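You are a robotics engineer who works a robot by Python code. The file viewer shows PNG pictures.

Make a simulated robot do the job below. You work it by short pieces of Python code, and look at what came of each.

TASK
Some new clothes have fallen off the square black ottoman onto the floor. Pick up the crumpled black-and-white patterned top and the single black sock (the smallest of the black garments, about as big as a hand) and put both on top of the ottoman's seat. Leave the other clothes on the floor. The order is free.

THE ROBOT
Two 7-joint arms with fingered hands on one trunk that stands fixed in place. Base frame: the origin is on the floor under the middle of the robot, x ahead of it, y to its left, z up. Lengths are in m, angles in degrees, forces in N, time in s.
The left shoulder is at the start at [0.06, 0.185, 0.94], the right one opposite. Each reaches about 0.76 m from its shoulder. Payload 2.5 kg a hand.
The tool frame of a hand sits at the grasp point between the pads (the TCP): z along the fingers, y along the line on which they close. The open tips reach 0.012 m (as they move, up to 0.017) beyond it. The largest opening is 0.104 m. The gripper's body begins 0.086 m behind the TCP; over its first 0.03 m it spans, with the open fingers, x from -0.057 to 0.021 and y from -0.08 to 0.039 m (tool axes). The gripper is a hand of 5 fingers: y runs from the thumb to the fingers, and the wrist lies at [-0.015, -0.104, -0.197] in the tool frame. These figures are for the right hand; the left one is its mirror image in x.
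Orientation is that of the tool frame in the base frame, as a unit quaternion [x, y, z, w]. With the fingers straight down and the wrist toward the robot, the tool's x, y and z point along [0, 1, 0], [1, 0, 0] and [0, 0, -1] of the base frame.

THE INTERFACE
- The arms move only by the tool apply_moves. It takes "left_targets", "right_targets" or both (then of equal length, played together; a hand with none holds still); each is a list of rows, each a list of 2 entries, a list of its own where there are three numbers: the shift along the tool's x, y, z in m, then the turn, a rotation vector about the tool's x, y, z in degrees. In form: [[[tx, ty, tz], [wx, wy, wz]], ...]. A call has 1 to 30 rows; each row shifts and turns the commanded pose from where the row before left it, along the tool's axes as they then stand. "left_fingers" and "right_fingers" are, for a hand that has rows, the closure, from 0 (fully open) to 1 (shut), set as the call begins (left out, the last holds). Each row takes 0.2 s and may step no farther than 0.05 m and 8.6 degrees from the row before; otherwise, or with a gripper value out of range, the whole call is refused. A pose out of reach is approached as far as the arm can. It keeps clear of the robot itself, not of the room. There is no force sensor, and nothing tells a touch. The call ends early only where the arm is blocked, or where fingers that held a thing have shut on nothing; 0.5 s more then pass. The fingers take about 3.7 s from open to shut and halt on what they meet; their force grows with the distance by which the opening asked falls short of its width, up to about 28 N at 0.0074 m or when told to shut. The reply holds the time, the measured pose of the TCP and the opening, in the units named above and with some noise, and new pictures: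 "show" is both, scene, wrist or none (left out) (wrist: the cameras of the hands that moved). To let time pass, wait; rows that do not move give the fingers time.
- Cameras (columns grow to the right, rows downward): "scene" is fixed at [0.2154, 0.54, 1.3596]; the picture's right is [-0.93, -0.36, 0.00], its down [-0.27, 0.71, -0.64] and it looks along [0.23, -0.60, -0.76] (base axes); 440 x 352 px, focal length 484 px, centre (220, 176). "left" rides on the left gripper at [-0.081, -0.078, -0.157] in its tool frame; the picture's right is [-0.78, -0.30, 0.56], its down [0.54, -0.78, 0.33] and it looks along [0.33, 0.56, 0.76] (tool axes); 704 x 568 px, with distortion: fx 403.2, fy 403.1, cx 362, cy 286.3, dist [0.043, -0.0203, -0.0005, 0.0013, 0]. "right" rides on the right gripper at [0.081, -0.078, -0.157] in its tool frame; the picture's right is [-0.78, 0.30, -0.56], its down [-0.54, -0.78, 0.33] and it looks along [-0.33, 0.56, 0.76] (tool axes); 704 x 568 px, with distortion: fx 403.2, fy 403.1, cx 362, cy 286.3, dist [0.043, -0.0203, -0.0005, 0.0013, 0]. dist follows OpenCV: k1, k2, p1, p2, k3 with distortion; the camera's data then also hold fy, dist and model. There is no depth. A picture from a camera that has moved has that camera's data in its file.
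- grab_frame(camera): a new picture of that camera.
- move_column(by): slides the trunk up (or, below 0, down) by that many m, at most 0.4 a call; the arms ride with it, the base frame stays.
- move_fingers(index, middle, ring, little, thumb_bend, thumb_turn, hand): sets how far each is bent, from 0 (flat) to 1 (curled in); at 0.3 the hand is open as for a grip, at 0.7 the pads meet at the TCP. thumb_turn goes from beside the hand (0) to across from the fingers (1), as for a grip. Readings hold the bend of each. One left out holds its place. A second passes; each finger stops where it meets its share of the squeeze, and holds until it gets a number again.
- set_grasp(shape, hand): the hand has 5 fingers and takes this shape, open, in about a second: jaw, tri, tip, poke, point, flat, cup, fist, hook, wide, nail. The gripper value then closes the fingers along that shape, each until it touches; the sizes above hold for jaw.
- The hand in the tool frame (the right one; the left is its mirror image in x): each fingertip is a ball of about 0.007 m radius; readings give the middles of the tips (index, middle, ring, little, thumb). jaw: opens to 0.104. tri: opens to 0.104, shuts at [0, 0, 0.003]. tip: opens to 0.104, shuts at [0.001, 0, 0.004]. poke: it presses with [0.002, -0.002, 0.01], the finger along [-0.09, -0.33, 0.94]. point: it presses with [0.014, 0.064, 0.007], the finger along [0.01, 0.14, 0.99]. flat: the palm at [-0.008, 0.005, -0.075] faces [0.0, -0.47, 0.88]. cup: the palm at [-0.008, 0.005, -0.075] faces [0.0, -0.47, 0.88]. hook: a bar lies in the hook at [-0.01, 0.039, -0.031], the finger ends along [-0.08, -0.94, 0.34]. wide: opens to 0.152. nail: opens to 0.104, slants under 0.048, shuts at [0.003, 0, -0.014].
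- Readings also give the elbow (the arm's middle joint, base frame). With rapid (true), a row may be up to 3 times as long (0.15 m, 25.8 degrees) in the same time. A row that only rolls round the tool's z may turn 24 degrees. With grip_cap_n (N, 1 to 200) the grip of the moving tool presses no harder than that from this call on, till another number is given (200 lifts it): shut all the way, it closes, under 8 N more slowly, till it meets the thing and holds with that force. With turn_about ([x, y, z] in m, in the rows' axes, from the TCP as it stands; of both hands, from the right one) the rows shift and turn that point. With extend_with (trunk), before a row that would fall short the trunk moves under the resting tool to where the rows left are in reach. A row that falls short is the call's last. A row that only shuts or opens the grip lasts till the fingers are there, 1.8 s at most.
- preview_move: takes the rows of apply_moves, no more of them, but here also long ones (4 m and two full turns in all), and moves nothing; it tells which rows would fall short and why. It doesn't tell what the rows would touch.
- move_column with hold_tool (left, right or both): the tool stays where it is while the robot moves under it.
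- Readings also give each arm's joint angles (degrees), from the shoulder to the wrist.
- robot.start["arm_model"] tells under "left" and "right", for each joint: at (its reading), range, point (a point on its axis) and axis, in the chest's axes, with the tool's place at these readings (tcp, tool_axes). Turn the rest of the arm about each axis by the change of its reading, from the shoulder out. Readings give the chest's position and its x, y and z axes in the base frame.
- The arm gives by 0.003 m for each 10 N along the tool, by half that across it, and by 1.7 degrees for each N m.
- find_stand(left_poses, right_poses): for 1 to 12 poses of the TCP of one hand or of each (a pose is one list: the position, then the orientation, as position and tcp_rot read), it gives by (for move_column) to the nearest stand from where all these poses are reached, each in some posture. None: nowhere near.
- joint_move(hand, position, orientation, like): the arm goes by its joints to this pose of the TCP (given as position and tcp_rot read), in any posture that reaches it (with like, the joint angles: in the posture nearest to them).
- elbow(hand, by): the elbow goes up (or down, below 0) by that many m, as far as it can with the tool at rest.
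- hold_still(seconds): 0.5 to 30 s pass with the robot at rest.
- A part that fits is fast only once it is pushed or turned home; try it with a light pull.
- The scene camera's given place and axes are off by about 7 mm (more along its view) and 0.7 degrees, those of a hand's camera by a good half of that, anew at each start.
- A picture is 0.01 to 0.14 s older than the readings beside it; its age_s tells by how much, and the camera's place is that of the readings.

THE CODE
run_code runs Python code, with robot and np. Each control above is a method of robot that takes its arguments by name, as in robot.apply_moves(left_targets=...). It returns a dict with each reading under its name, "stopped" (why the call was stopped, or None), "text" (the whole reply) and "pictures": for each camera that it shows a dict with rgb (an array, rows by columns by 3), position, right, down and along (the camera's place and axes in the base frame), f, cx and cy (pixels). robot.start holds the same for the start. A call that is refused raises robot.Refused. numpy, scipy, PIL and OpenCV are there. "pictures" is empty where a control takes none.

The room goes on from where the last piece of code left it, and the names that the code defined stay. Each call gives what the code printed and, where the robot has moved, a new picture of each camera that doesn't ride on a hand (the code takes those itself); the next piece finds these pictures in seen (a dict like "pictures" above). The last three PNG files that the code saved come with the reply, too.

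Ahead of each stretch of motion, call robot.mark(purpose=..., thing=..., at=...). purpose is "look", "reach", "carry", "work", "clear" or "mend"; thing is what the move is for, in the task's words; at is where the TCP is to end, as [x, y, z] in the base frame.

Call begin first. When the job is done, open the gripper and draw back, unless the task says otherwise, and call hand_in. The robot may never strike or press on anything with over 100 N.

Request:
begin()

```text
The code runs in /workdir/runs/start0.
time_s: 0.0
left_position: [0.3784, 0.0633, 0.6953]
left_tcp_rot: [0.707, 0.707, 0.0, -0.001]
left_gripper_width: 0.1036
left_shape: jaw
left_bend: [0.3, 0.3, 0.3, 0.3, 0.3, 0.97]
left_fingertips: [[-0.0063, 0.0575, 0.0033], [0.0104, 0.0594, 0.0042], [0.0275, 0.0605, -0.0007], [0.0432, 0.0568, -0.0193], [-0.0002, -0.0594, 0.0012]]
left_joint angles: [14.2, -3.0, -27.3, 134.1, -14.0, -114.1, 18.7]
left_elbow: [0.1416, 0.1639, 0.683]
right_position: [0.3456, -0.3318, 0.7175]
right_tcp_rot: [0.707, 0.707, -0.002, 0.001]
right_gripper_width: 0.1036
right_shape: jaw
right_bend: [0.3, 0.3, 0.3, 0.3, 0.3, 0.97]
right_fingertips: [[0.006, 0.0577, 0.0032], [-0.0113, 0.0588, 0.0043], [-0.0274, 0.0591, -0.0004], [-0.0432, 0.0567, -0.0188], [-0.0001, -0.0593, 0.0022]]
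right_joint angles: [-27.5, 57.8, 38.5, 134.0, 59.6, -79.3, 20.7]
right_elbow: [0.0137, -0.4183, 0.8161]
trunk travel left (down, up): [-0.335, 0.605]
chest position: [0.0005, -0.0004, 0.9406]
chest axes: [[1.0, -0.0002, 0.0], [0.0002, 1.0, 0.0], [0.0, 0.0, 1.0]]
at 0 s; pictures: scene
```

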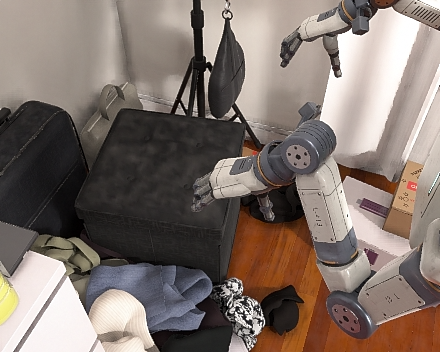

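```python
from PIL import Image
import json
print(robot.start.keys())
print(robot.start['arm_model'])
def save(p,name,scale=1):
    im=Image.fromarray(p['rgb'])
    if scale!=1: im=im.resize((int(im.width*scale),int(im.height*scale)),Image.LANCZOS)
    im.save(name)
P={}
for c in ['scene','left','right']:
    r=robot.grab_frame(camera=c)
    P[c]=r['pictures'][c]
    print({k:v for k,v in P[c].items() if k!='rgb'})
    save(P[c],c+'.png',3 if c=='scene' else 1.5)
```

```text
dict_keys(['stopped', 'text', 'time_s', 'left_position', 'left_tcp_rot', 'left_gripper_width', 'left_shape', 'left_bend', 'left_fingertips', 'left_joint angles', 'left_elbow', 'right_position', 'right_tcp_rot', 'right_gripper_width', 'right_shape', 'right_bend', 'right_fingertips', 'right_joint angles', 'right_elbow', 'trunk travel left (down, up)', 'chest position', 'chest axes', 'pictures', 'arm_model'])
{'left': {'at': [14.17, -3.0, -27.33, 134.09, -14.02, -114.13, 18.71], 'range': [[-66.0, 170.0], [-23.0, 147.0], [-147.0, 147.0], [2.0, 144.0], [-164.0, 164.0], [-115.0, 115.0], [-172.0, 172.0]], 'point': [[0.06, 0.1262, 0.0], [0.06, 0.185, 0.0], [0.0798, 0.1808, -0.0784], [0.1431, 0.1617, -0.2566], [0.1955, 0.1302, -0.1967], [0.274, 0.0784, -0.047], [0.3071, 0.0784, -0.091]], 'axis': [[0.0, -1.0, 0.0], [0.9696, 0.0, 0.2448], [-0.2445, 0.0523, 0.9682], [-0.4566, -0.8871, -0.0673], [-0.4443, 0.2929, -0.8466], [-0.2563, -0.9471, -0.1932], [-0.6018, -0.0001, 0.7986]], 'slides': [False, False, False, False, False, False, False], 'tcp': [0.3785, 0.0634, -0.2443], 'tool_axes': [[0.0, 1.0, 0.0001], [1.0, 0.0, 0.0], [0.0, 0.0001, -1.0]]}, 'right': {'at': [-27.5, 57.79, 38.54, 133.97, 59.55, -79.33, 20.69], 'range': [[-66.0, 170.0], [-23.0, 147.0], [-147.0, 147.0], [2.0, 144.0], [-164.0, 164.0], [-115.0, 115.0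], [-172.0, 172.0]], 'point': [[0.06, -0.1262, 0.0], [0.06, -0.185, 0.0], [0.0401, -0.2535, -0.0383], [0.0123, -0.4201, -0.1255], [0.0921, -0.4079, -0.0972], [0.2416, -0.3463, -0.0256], [0.2747, -0.3463, -0.0695]], 'axis': [[0.0, -1.0, 0.0], [-0.887, 0.0, 0.4618], [-0.2461, -0.8461, -0.4728], [-0.2471, -0.4169, 0.8747], [0.8454, 0.3485, 0.4048], [0.2831, -0.935, 0.2137], [0.6017, -0.0003, -0.7987]], 'slides': [False, False, False, False, False, False, False], 'tcp': [0.346, -0.3314, -0.2229], 'tool_axes': [[-0.0009, 1.0, -0.0011], [1.0, 0.0009, -0.0002], [-0.0002, -0.0011, -1.0]]}}
{'position': array([0.2154, 0.54  , 1.3596]), 'right': array([-0.9346, -0.3556,  0.    ]), 'down': array([-0.272 ,  0.7148, -0.6443]), 'along': array([ 0.2291, -0.6022, -0.7648]), 'f': 483.6, 'cx': 220.0, 'cy': 176.0, 'age_s': 0.032}
{'position': array([ 0.3002, -0.0182,  0.8534]), 'right': array([-0.296, -0.776, -0.557]), 'down': array([-0.7768,  0.5348, -0.3323]), 'along': array([ 0.5558,  0.3344, -0.7612]), 'f': 403.2, 'cx': 362.0, 'cy': 286.3, 'fy': 403.1, 'dist': array([ 0.043 , -0.0203, -0.0005,  0.0013,  0.    ]), 'model': 'radial', 'age_s': 0.042}
{'position': array([ 0.2681, -0.25  ,  0.874 ]), 'right': array([ 0.2972, -0.7756,  0.5569]), 'down': array([-0.7763, -0.5359, -0.3321]), 'along': array([ 0.556 , -0.3337, -0.7613]), 'f': 403.2, 'cx': 362.0, 'cy': 286.3, 'fy': 403.1, 'dist': array([ 0.043 , -0.0203, -0.0005,  0.0013,  0.    ]), 'model': 'radial', 'age_s': 0.046}
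at 0 s; pictures: scene.png, left.png, right.png
```

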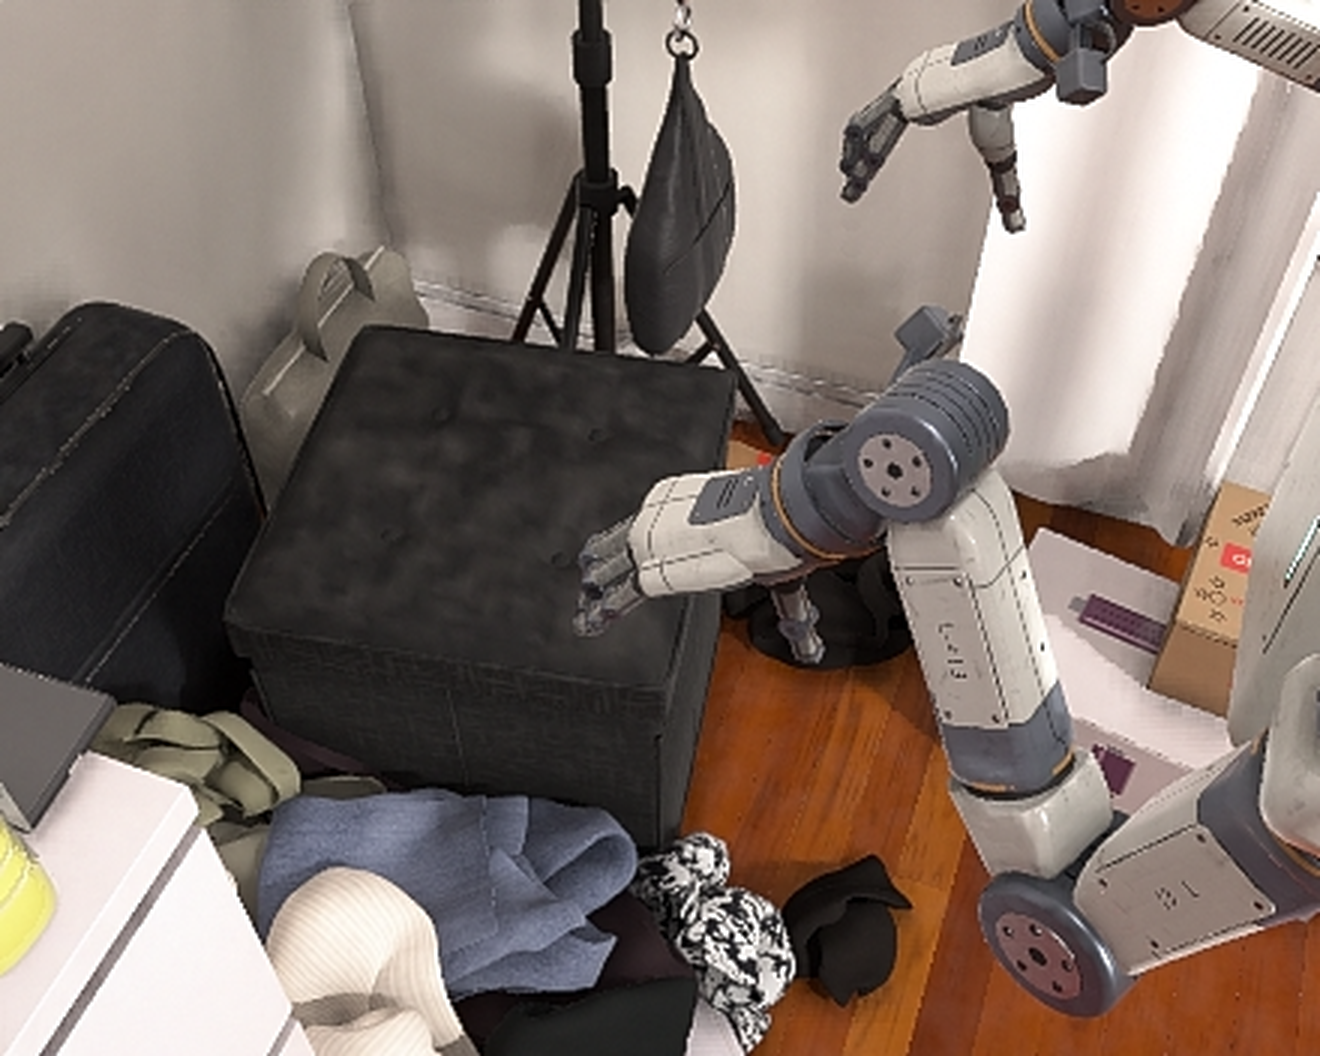

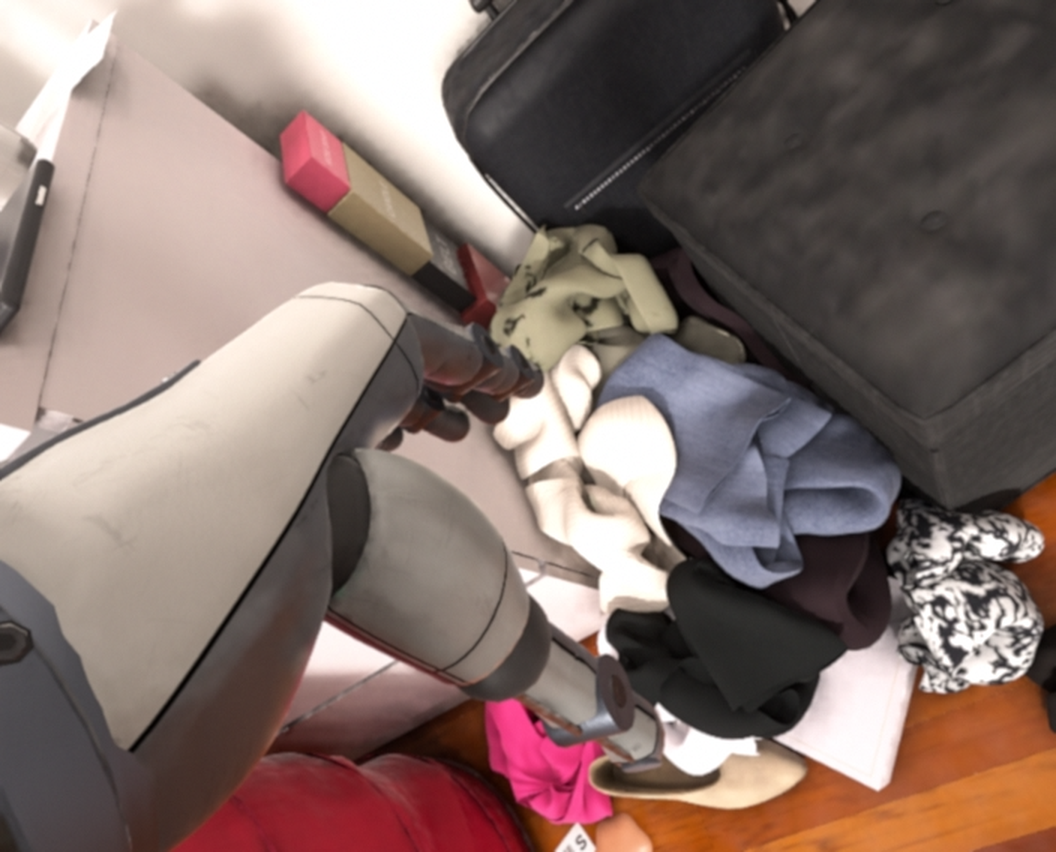

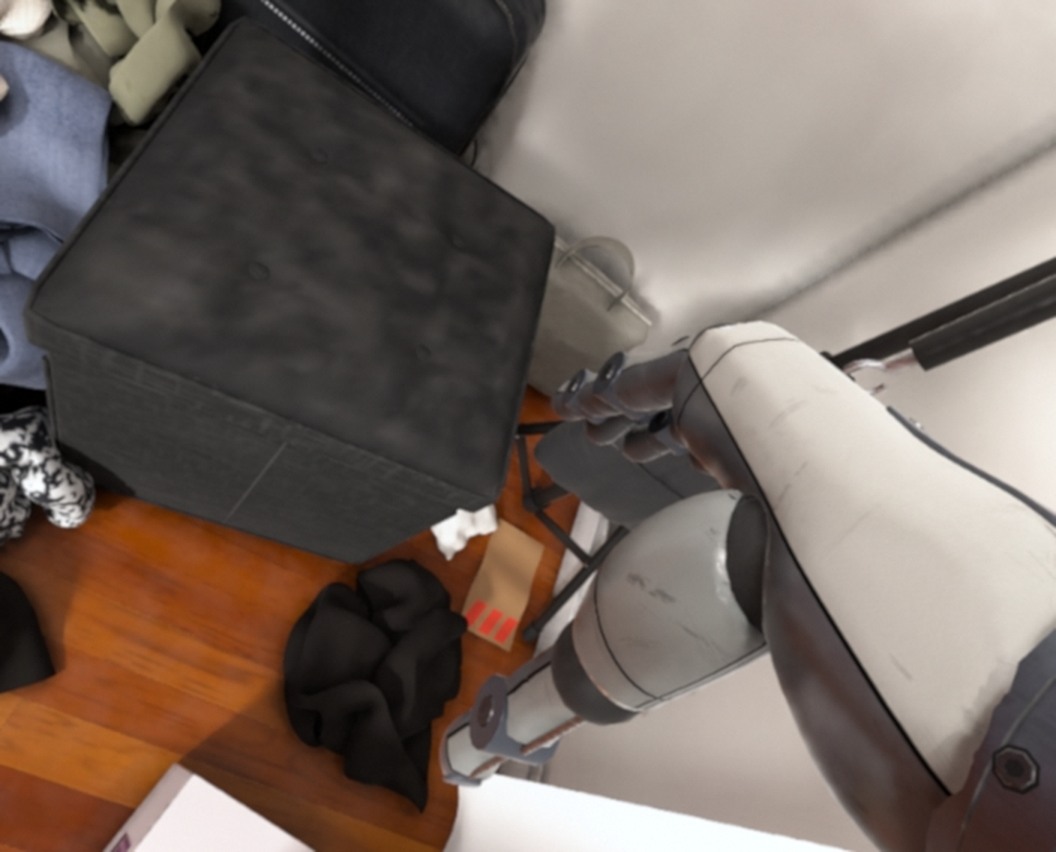

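```python
import cv2
from scipy.spatial.transform import Rotation as R, Slerp
np.set_printoptions(precision=4,suppress=True)
def ray(p,u,v,s=1):
    u=(u+.5)/s-.5; v=(v+.5)/s-.5
    if 'dist' in p:
        K=np.array([[p['f'],0,p['cx']],[0,p['fy'],p['cy']],[0,0,1.]])
        x,y=cv2.undistortPoints(np.array([[[u,v]]],float),K,np.array(p['dist']))[0,0]
    else: x=(u-p['cx'])/p['f']; y=(v-p['cy'])/p['f']
    d=x*np.array(p['right'])+y*np.array(p['down'])+np.array(p['along'])
    return np.array(p['position']),d/np.linalg.norm(d)
def onz(p,u,v,z,s=1):
    o,d=ray(p,u,v,s); return o+d*(z-o[2])/d[2]
def tri(*rs):
    A=np.zeros((3,3));b=np.zeros(3)
    for o,d in rs:
        M=np.eye(3)-np.outer(d,d);A+=M;b+=M@o
    x=np.linalg.solve(A,b)
    return x,[round(float(np.linalg.norm(np.cross(x-o,d))),4) for o,d in rs]
def proj(p,X):
    X=np.atleast_2d(X)-p['position']
    c=np.stack([X@p['right'],X@p['down'],X@p['along']],1)
    K=np.array([[p['f'],0,p['cx']],[0,p.get('fy',p['f']),p['cy']],[0,0,1.]])
    return cv2.projectPoints(c,np.zeros(3),np.zeros(3),K,np.array(p.get('dist',np.zeros(5))))[0][:,0]
S,L,Rr=P['scene'],P['left'],P['right']
print(tri(ray(S,668,695,3),ray(Rr,28,310,1.5),ray(L,925,420,1.5)))
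print(tri(ray(S,228,615,3),ray(Rr,245,18,1.5),ray(L,640,190,1.5)))
print(tri(ray(S,365,327,3),ray(Rr,553,225,1.5)))
print(tri(ray(S,735,370,3),ray(Rr,497,497,1.5)))
print('buttons')
print(tri(ray(S,560,558,3),ray(Rr,259,270,1.5),ray(L,933,220,1.5)))
print(tri(ray(S,390,534,3),ray(Rr,319,157,1.5),ray(L,795,142,1.5)))
print(tri(ray(S,598,435,3),ray(Rr,422,352,1.5)))
print('top',tri(ray(S,735,935,3),ray(L,975,615,1.5)))
print('top lobe',tri(ray(S,705,852,3),ray(L,1015,535,1.5),ray(Rr,65,495,1.5)))
print('sock tip',tri(ray(S,873,856,3),ray(Rr,55,676,1.5)), tri(ray(S,912,906,3),ray(Rr,55,676,1.5)))
for uv in [(873,856),(912,906),(845,1005),(790,910),(850,940)]: print(uv,onz(S,*uv,0.02,3))
for uv in [(287,680),(465,625),(400,560),(422,808)]: print('black2',uv,onz(Rr,*uv,0.02,1.5))
for uv in [(610,625),(845,645),(690,560),(750,738)]: print('black3',uv,onz(L,*uv,0.05,1.5))
print('bag bottom',tri(ray(S,655,352,3),ray(Rr,537,452,1.5)))
def crop(p,box,name,sc=4,gamma=1):
    a=p['rgb'][box[1]:box[3],box[0]:box[2]]
    a=(255*(a/255.)**gamma).astype(np.uint8)
    Image.fromarray(a).resize((a.shape[1]*sc,a.shape[0]*sc),Image.BICUBIC).save(name)
crop(S,(180,250,330,352),'a.png',8,0.6)
crop(L,(500,280,704,540),'b.png',4,0.7)
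crop(Rr,(0,230,340,568),'c.png',3,0.6)
```

```text
(array([ 0.4545, -0.0765,  0.385 ]), [0.0153, 0.006, 0.0114])
(array([ 0.8156, -0.0134,  0.3932]), [0.0085, 0.0033, 0.0057])
(array([ 0.879 , -0.3707,  0.3905]), [0.0066, 0.0066])
(array([ 0.5156, -0.437 ,  0.3946]), [0.0068, 0.0068])
buttons
(array([ 0.5809, -0.1651,  0.3986]), [0.0101, 0.0026, 0.0081])
(array([ 0.7294, -0.1395,  0.3962]), [0.0095, 0.0015, 0.0085])
(array([ 0.6054, -0.3109,  0.3938]), [0.0064, 0.0064])
top (array([ 0.3694, -0.0496,  0.0338]), [0.0062, 0.0062])
top lobe (array([ 0.423 , -0.1146,  0.0623]), [0.0089, 0.0099, 0.0068])
sock tip (array([ 0.2685, -0.2055, -0.0168]), [0.0059, 0.0059]) (array([ 0.2426, -0.2012, -0.0846]), [0.0323, 0.0323])
(873, 856) [ 0.2614 -0.1858  0.02  ]
(912, 906) [ 0.2107 -0.1468  0.02  ]
(845, 1005) [ 0.2447 -0.0264  0.02  ]
(790, 910) [ 0.3223 -0.0998  0.02  ]
(850, 940) [ 0.2582 -0.0907  0.02  ]
black2 (287, 680) [ 0.3536 -0.422   0.02  ]
black2 (465, 625) [ 0.5115 -0.6189  0.02  ]
black2 (400, 560) [ 0.5507 -0.4853  0.02  ]
black2 (422, 808) [ 0.2821 -0.6551  0.02  ]
black3 (610, 625) [0.5367 0.346  0.05  ]
black3 (845, 645) [0.396 0.08  0.05 ]
black3 (690, 560) [0.5642 0.1993 0.05  ]
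black3 (750, 738) [0.3471 0.2281 0.05  ]
bag bottom (array([ 0.6128, -0.4778,  0.3508]), [0.0065, 0.0065])
at 0 s; pictures: a.png, b.png, c.png
```

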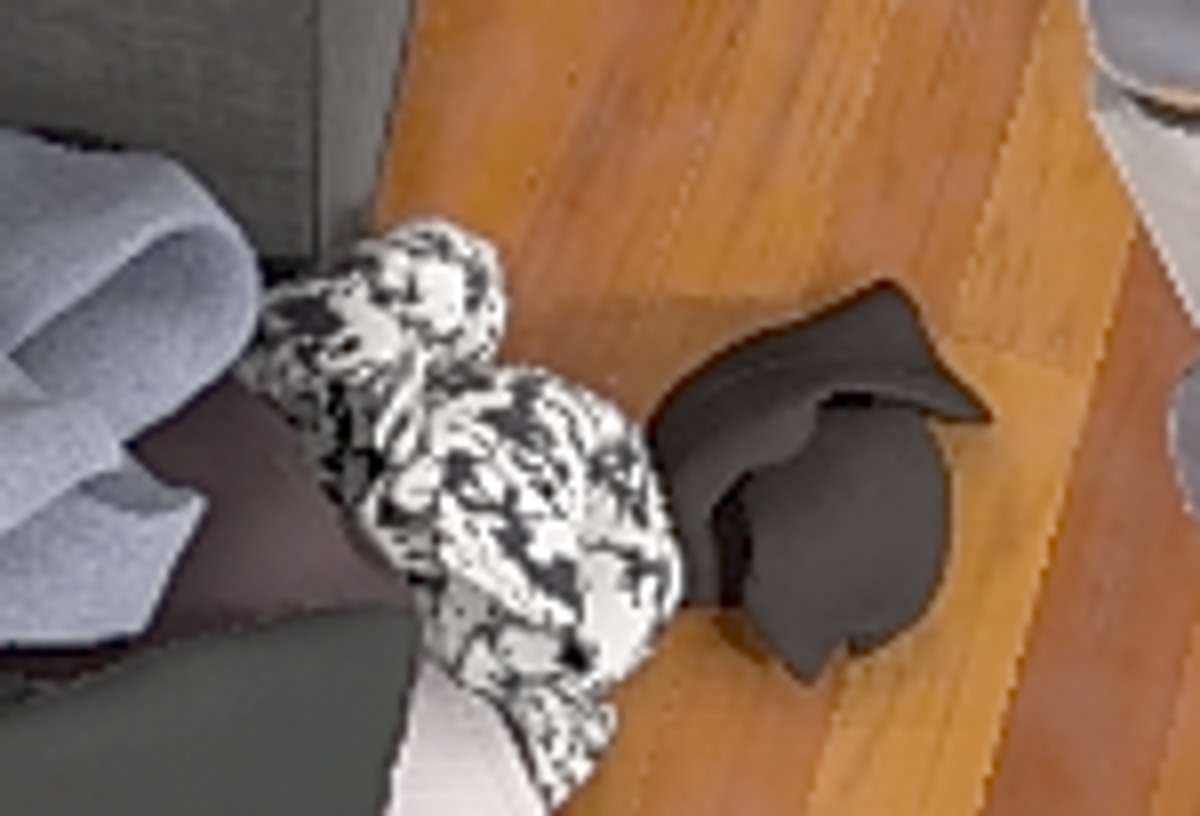

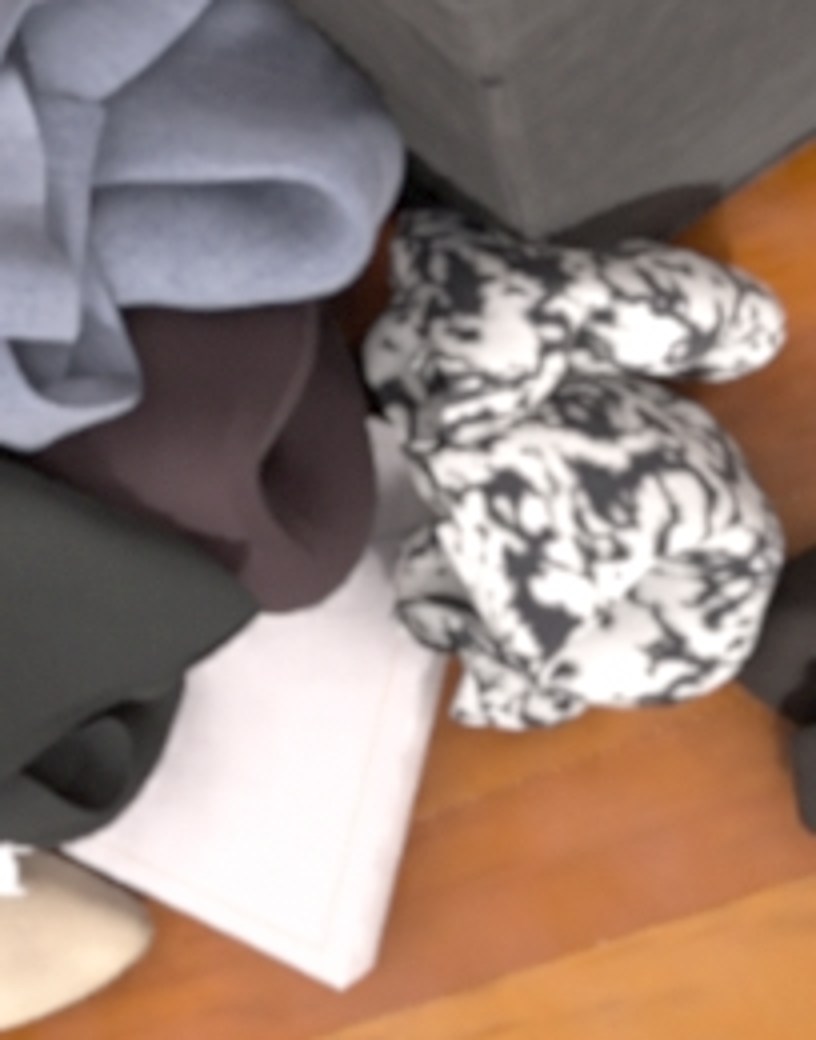

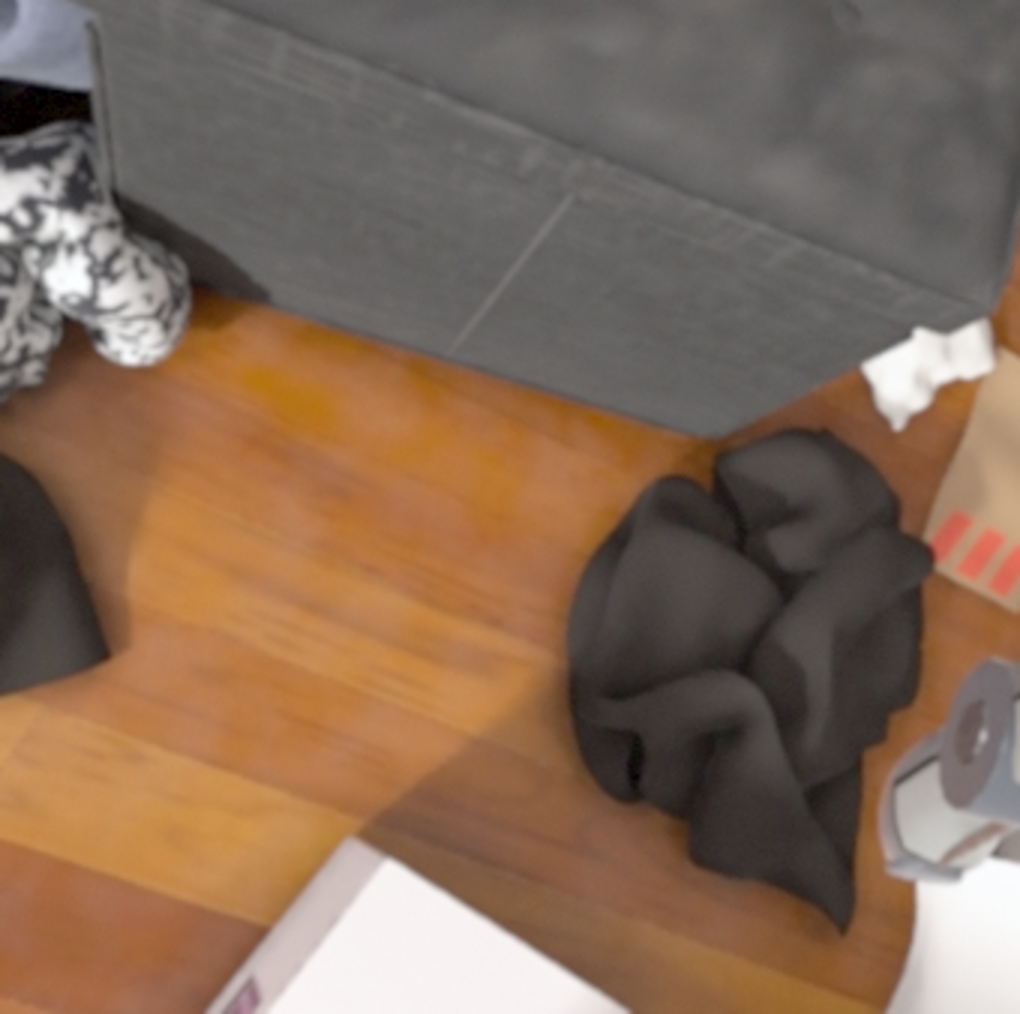

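```python
# average several frames to cut grain
def avg(c,n=6):
    fr=[robot.grab_frame(camera=c)['pictures'][c] for _ in range(n)]
    p=dict(fr[0]); p['rgb']=np.mean([f['rgb'].astype(float) for f in fr],0).round().astype(np.uint8)
    for k in ['position','right','down','along']: p[k]=np.mean([f[k] for f in fr],0)
    return p
S,L,Rr=avg('scene'),avg('left'),avg('right')
def ortho(p,z,xr=(0.15,0.55),yr=(-0.25,0.15),res=0.001,gamma=0.7):
    xs=np.arange(xr[1],xr[0],-res); ys=np.arange(yr[1],yr[0],-res)
    X,Y=np.meshgrid(xs,ys,indexing='ij')
    pts=np.stack([X.ravel(),Y.ravel(),np.full(X.size,z)],1)
    uv=proj(p,pts).reshape(X.shape+(2,)).astype(np.float32)
    c=(pts-p['position']); dep=c@p['along']; rr=np.hypot(c@p['right'],c@p['down'])/np.maximum(dep,1e-6)
    uv[(rr>1.35).reshape(X.shape)]=-10
    a=cv2.remap(p['rgb'],uv[...,0],uv[...,1],cv2.INTER_CUBIC)
    a=(255*(a/255.)**gamma).astype(np.uint8).copy()
    for x in np.arange(np.ceil(xr[0]*20)/20,xr[1],0.05):
        r=int(round((xr[1]-x)/res)); cv2.line(a,(0,r),(a.shape[1],r),(0,200,255),1); cv2.putText(a,'%.2f'%x,(2,r-2),0,0.4,(0,255,0),1)
    for y in np.arange(np.ceil(yr[0]*20)/20,yr[1],0.05):
        c=int(round((yr[1]-y)/res)); cv2.line(a,(c,0),(c,a.shape[0]),(0,200,255),1); cv2.putText(a,'%.2f'%y,(c+2,12),0,0.4,(0,255,0),1)
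    return a
Image.fromarray(np.hstack([ortho(p,0.05,res=0.0007) for p in (S,L,Rr)])).save('a.png')
Image.fromarray(ortho(S,0.0,xr=(-0.3,0.9),yr=(-0.9,0.3),res=0.0012)).save('b.png')
print(proj(S,[[0,0,0],[0,0,0.3],[0,0,.6]]))
q0=[0.7071,0.7071,0,0]
print(robot.find_stand(right_poses=[[0.26,-0.1,0.015]+q0])['text'])
print(robot.find_stand(left_poses=[[0.36,-0.04,0.02]+q0])['text'])
print(robot.find_stand(right_poses=[[0.36,-0.04,0.02]+q0])['text'])
print(robot.find_stand(right_poses=[[0.26,-0.1,0.015]+q0,[0.3,-0.2,0.52]+q0,[0.62,-0.3,0.45]+q0])['text'])
print(robot.find_stand(left_poses=[[0.36,-0.04,0.02]+q0,[0.36,-0.04,0.55]+q0,[0.62,-0.15,0.45]+q0])['text'])
```

```text
[[364.5795 377.645 ]
 [395.1186 334.1828]
 [442.0141 267.4429]]
by: -0.3
by: None
by: -0.3
by: None
by: None
at 0 s; pictures: scene, a.png, b.png
```

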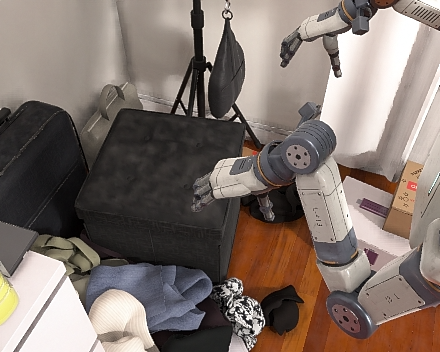

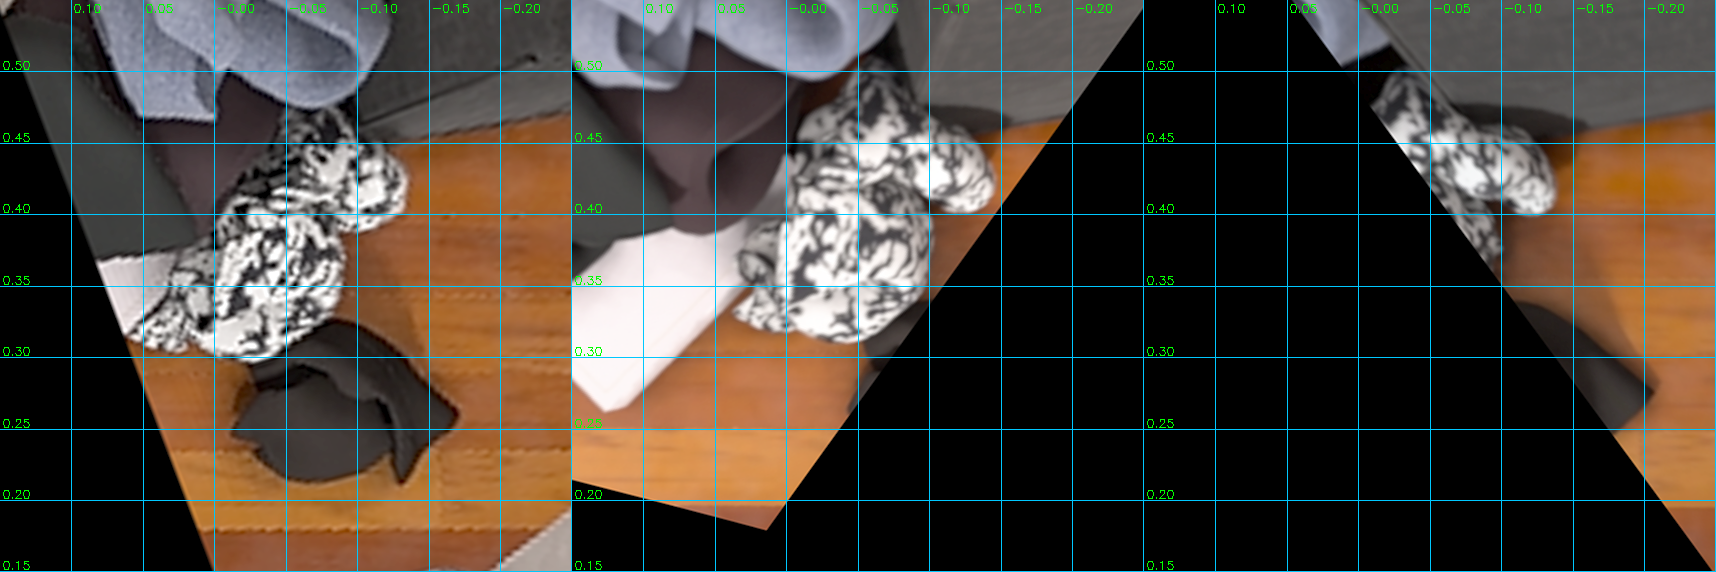

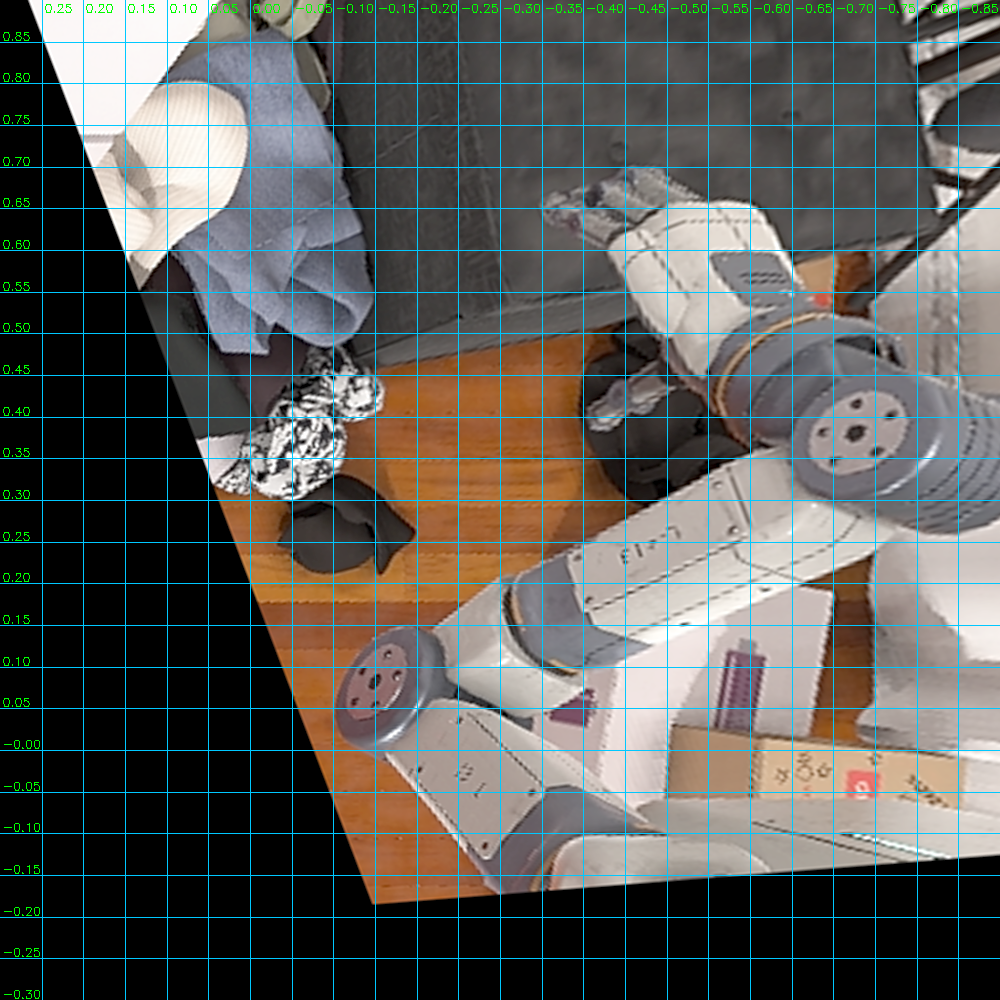

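```python
print('dark tip',tri(ray(S,695,982,3),ray(L,845,645,1.5)))
print('blue corner',tri(ray(S,615,937,3),ray(L,802,568,1.5)))
print('blue loop',tri(ray(S,634,860,3),ray(L,897,485,1.5)))
print('cream',tri(ray(S,350,920,3),ray(L,630,440,1.5)))
from scipy.interpolate import CubicSpline, PchipInterpolator
def Rdown(yaw=0,pitch=0,roll=0):
    # yaw about base z; pitch>0 leans the fingers forward
    return R.from_euler('z',yaw,degrees=True)*R.from_euler('y',-pitch,degrees=True)*R.from_euler('x',roll,degrees=True)*R.from_quat([2**-.5,2**-.5,0,0])
def state(): return robot.grab_frame(camera='scene')
def pose(h,r=None):
    r=r or state(); return np.array(r[h+'_position']),R.from_quat(r[h+'_tcp_rot'])
def rows_for(p0,R0,wps,step=0.035,ang=6.5,n=None):
    ps=np.array([p0]+[w[0] for w in wps],float); Rs=R.concatenate([R0]+[w[1] for w in wps])
    d=[max(np.linalg.norm(ps[i+1]-ps[i])/step,np.degrees((Rs[i].inv()*Rs[i+1]).magnitude())/ang,1e-3) for i in range(len(wps))]
    s=np.r_[0,np.cumsum(d)]
    f=PchipInterpolator(s,ps); sl=Slerp(s,Rs)
    n=n or int(np.ceil(s[-1]+1.0))
    w=np.ones(n)
    if n>2: w[0]=w[-1]=0.5
    t=np.r_[0,np.cumsum(w)]; t=np.clip(t/t[-1]*s[-1],0,s[-1])
    pp=f(t); rr=sl(t); rows=[]
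    for i in range(n):
        rows.append([rr[i].inv().apply(pp[i+1]-pp[i]).tolist(),(rr[i].inv()*rr[i+1]).as_rotvec(degrees=True).tolist()])
    return rows
def brief(r,h='right'):
    print('t',r['time_s'],'stopped',r['stopped'])
    for k in r:
        if k.startswith(h) or k.startswith('trunk'): print(' ',k,r[k])
print(state().keys())
```

```text
dark tip (array([0.3733, 0.0646, 0.1746]), [0.0078, 0.0078])
blue corner (array([0.4474, 0.0599, 0.1981]), [0.0081, 0.0081])
blue loop (array([ 0.488 , -0.057 ,  0.1149]), [0.0208, 0.0208])
cream (array([0.6411, 0.1459, 0.2606]), [0.0084, 0.0084])
dict_keys(['stopped', 'text', 'taken', 'pictures'])
at 0 s; pictures: none, as the robot has not moved
```

```python
robot.mark(purpose='reach',thing='black sock',at=[0.265,-0.105,0.015])
last=robot.move_column(by=-0.33); brief(last); brief(last,'left')
def pose(h,r=None):
    r=r or last; return np.array(r[h+'_position']),R.from_quat(r[h+'_tcp_rot'])
S1,L1,R1=avg('scene'),avg('left'),avg('right')
save(L1,'a.png',1.5);save(R1,'b.png',1.5)
p0,R0=pose('right')
rows=rows_for(p0,R0,[([0.27,-0.13,0.17],Rdown(0))])
print(len(rows),robot.preview_move(right_targets=rows)['text'])
```

```text
t 4.4 stopped None
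  right_position [0.345, -0.3322, 0.3884]
  right_tcp_rot [0.706, 0.708, -0.002, 0.001]
  right_gripper_width 0.1036
  right_shape jaw
  right_bend [0.3, 0.3, 0.3, 0.3, 0.3, 0.97]
  right_fingertips [[0.006, 0.0577, 0.0032], [-0.0113, 0.0588, 0.0043], [-0.0274, 0.0591, -0.0004], [-0.0432, 0.0567, -0.0188], [-0.0001, -0.0593, 0.0022]]
  right_joint angles [-27.5, 58.0, 38.8, 134.0, 59.8, -79.5, 20.8]
  right_elbow [0.0118, -0.4198, 0.4858]
  trunk travel left (down, up) [-0.005, 0.935]
t 4.4 stopped None
  left_position [0.3795, 0.0639, 0.3677]
  left_tcp_rot [0.707, 0.707, 0.001, 0.0]
  left_gripper_width 0.1036
  left_shape jaw
  left_bend [0.3, 0.3, 0.3, 0.3, 0.3, 0.97]
  left_fingertips [[-0.0063, 0.0575, 0.0033], [0.0104, 0.0594, 0.0042], [0.0275, 0.0605, -0.0007], [0.0432, 0.0568, -0.0193], [-0.0002, -0.0594, 0.0012]]
  left_joint angles [14.4, -3.2, -27.2, 134.2, -14.1, -114.4, 18.6]
  left_elbow [0.145, 0.1598, 0.3507]
  trunk travel left (down, up) [-0.005, 0.935]
10 every row is in reach
right fingertips at the last pose, as now bent (base frame): [[0.33, -0.123, 0.167], [0.331, -0.139, 0.166], [0.33, -0.157, 0.17], [0.328, -0.172, 0.189], [0.213, -0.128, 0.168]]
at 4 s; pictures: scene, a.png, b.png
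```

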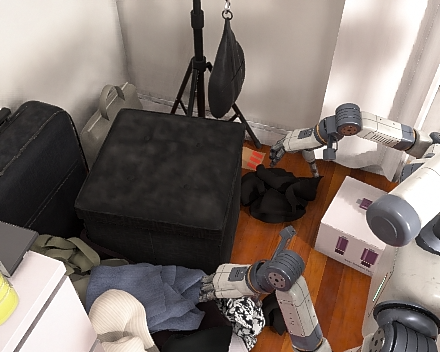

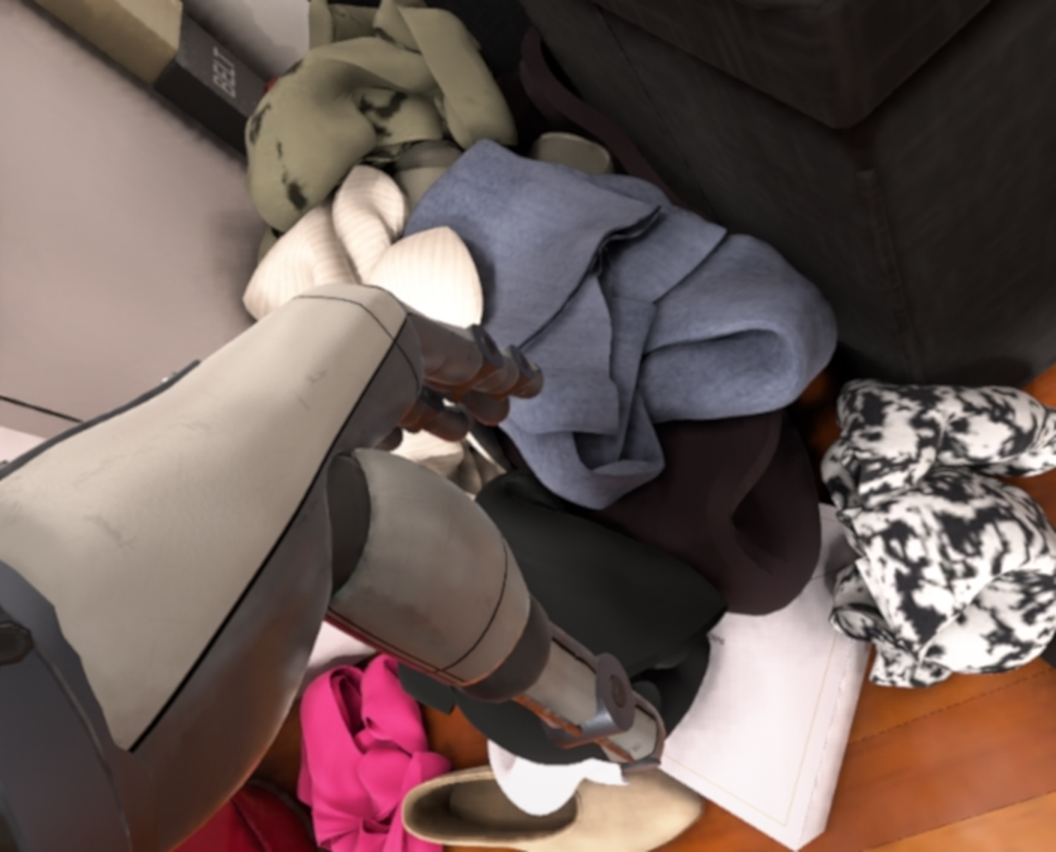

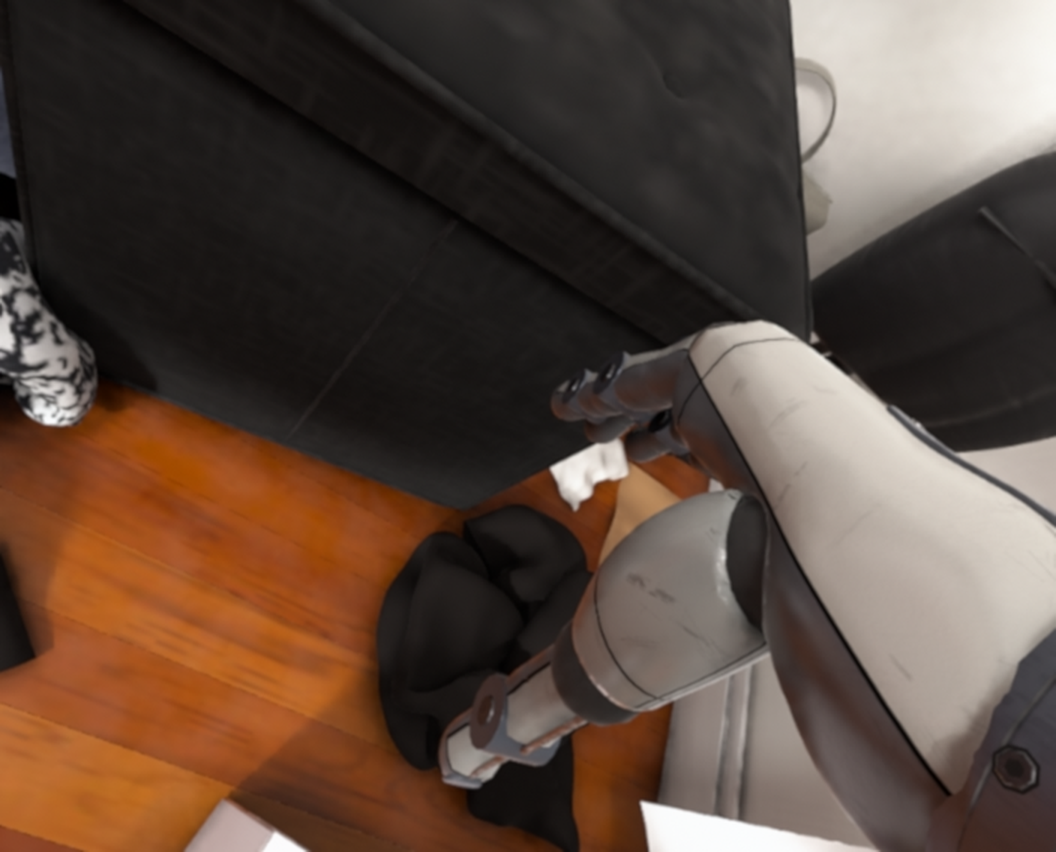

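```python
p0,R0=pose('right')
rows=rows_for(p0,R0,[([0.272,-0.125,0.16],Rdown(-20))])
pv=robot.preview_move(right_targets=rows+[[[0,0,0.145],[0,0,0]]]);print(pv['text'])
if 'every row is in reach' in pv['text']:
    last=robot.apply_moves(right_targets=rows); brief(last)
    R2=avg('right'); save(R2,'a.png',1.5)
    crop(R2,(0,100,450,568),'b.png',3,0.55)
```

```text
every row is in reach
right fingertips at the last pose, as now bent (base frame): [[0.33, -0.137, 0.012], [0.325, -0.153, 0.011], [0.32, -0.169, 0.015], [0.313, -0.183, 0.033], [0.218, -0.102, 0.013]]
t 7.2 stopped None
  right_position [0.273, -0.1231, 0.1598]
  right_tcp_rot [0.818, 0.575, 0.002, 0.001]
  right_gripper_width 0.1036
  right_shape jaw
  right_bend [0.3, 0.3, 0.3, 0.3, 0.3, 0.97]
  right_fingertips [[0.006, 0.0577, 0.0032], [-0.0113, 0.0588, 0.0043], [-0.0274, 0.0591, -0.0004], [-0.0432, 0.0567, -0.0188], [-0.0001, -0.0593, 0.0022]]
  right_joint angles [-26.7, 17.0, -31.9, 122.8, -32.6, -71.2, 60.6]
  right_elbow [-0.041, -0.2542, 0.3674]
  right joints allow a turn about the tool's z of [30.0, -320.0]
  trunk travel left (down, up) [-0.005, 0.935]
at 7 s; pictures: scene, a.png, b.png
```

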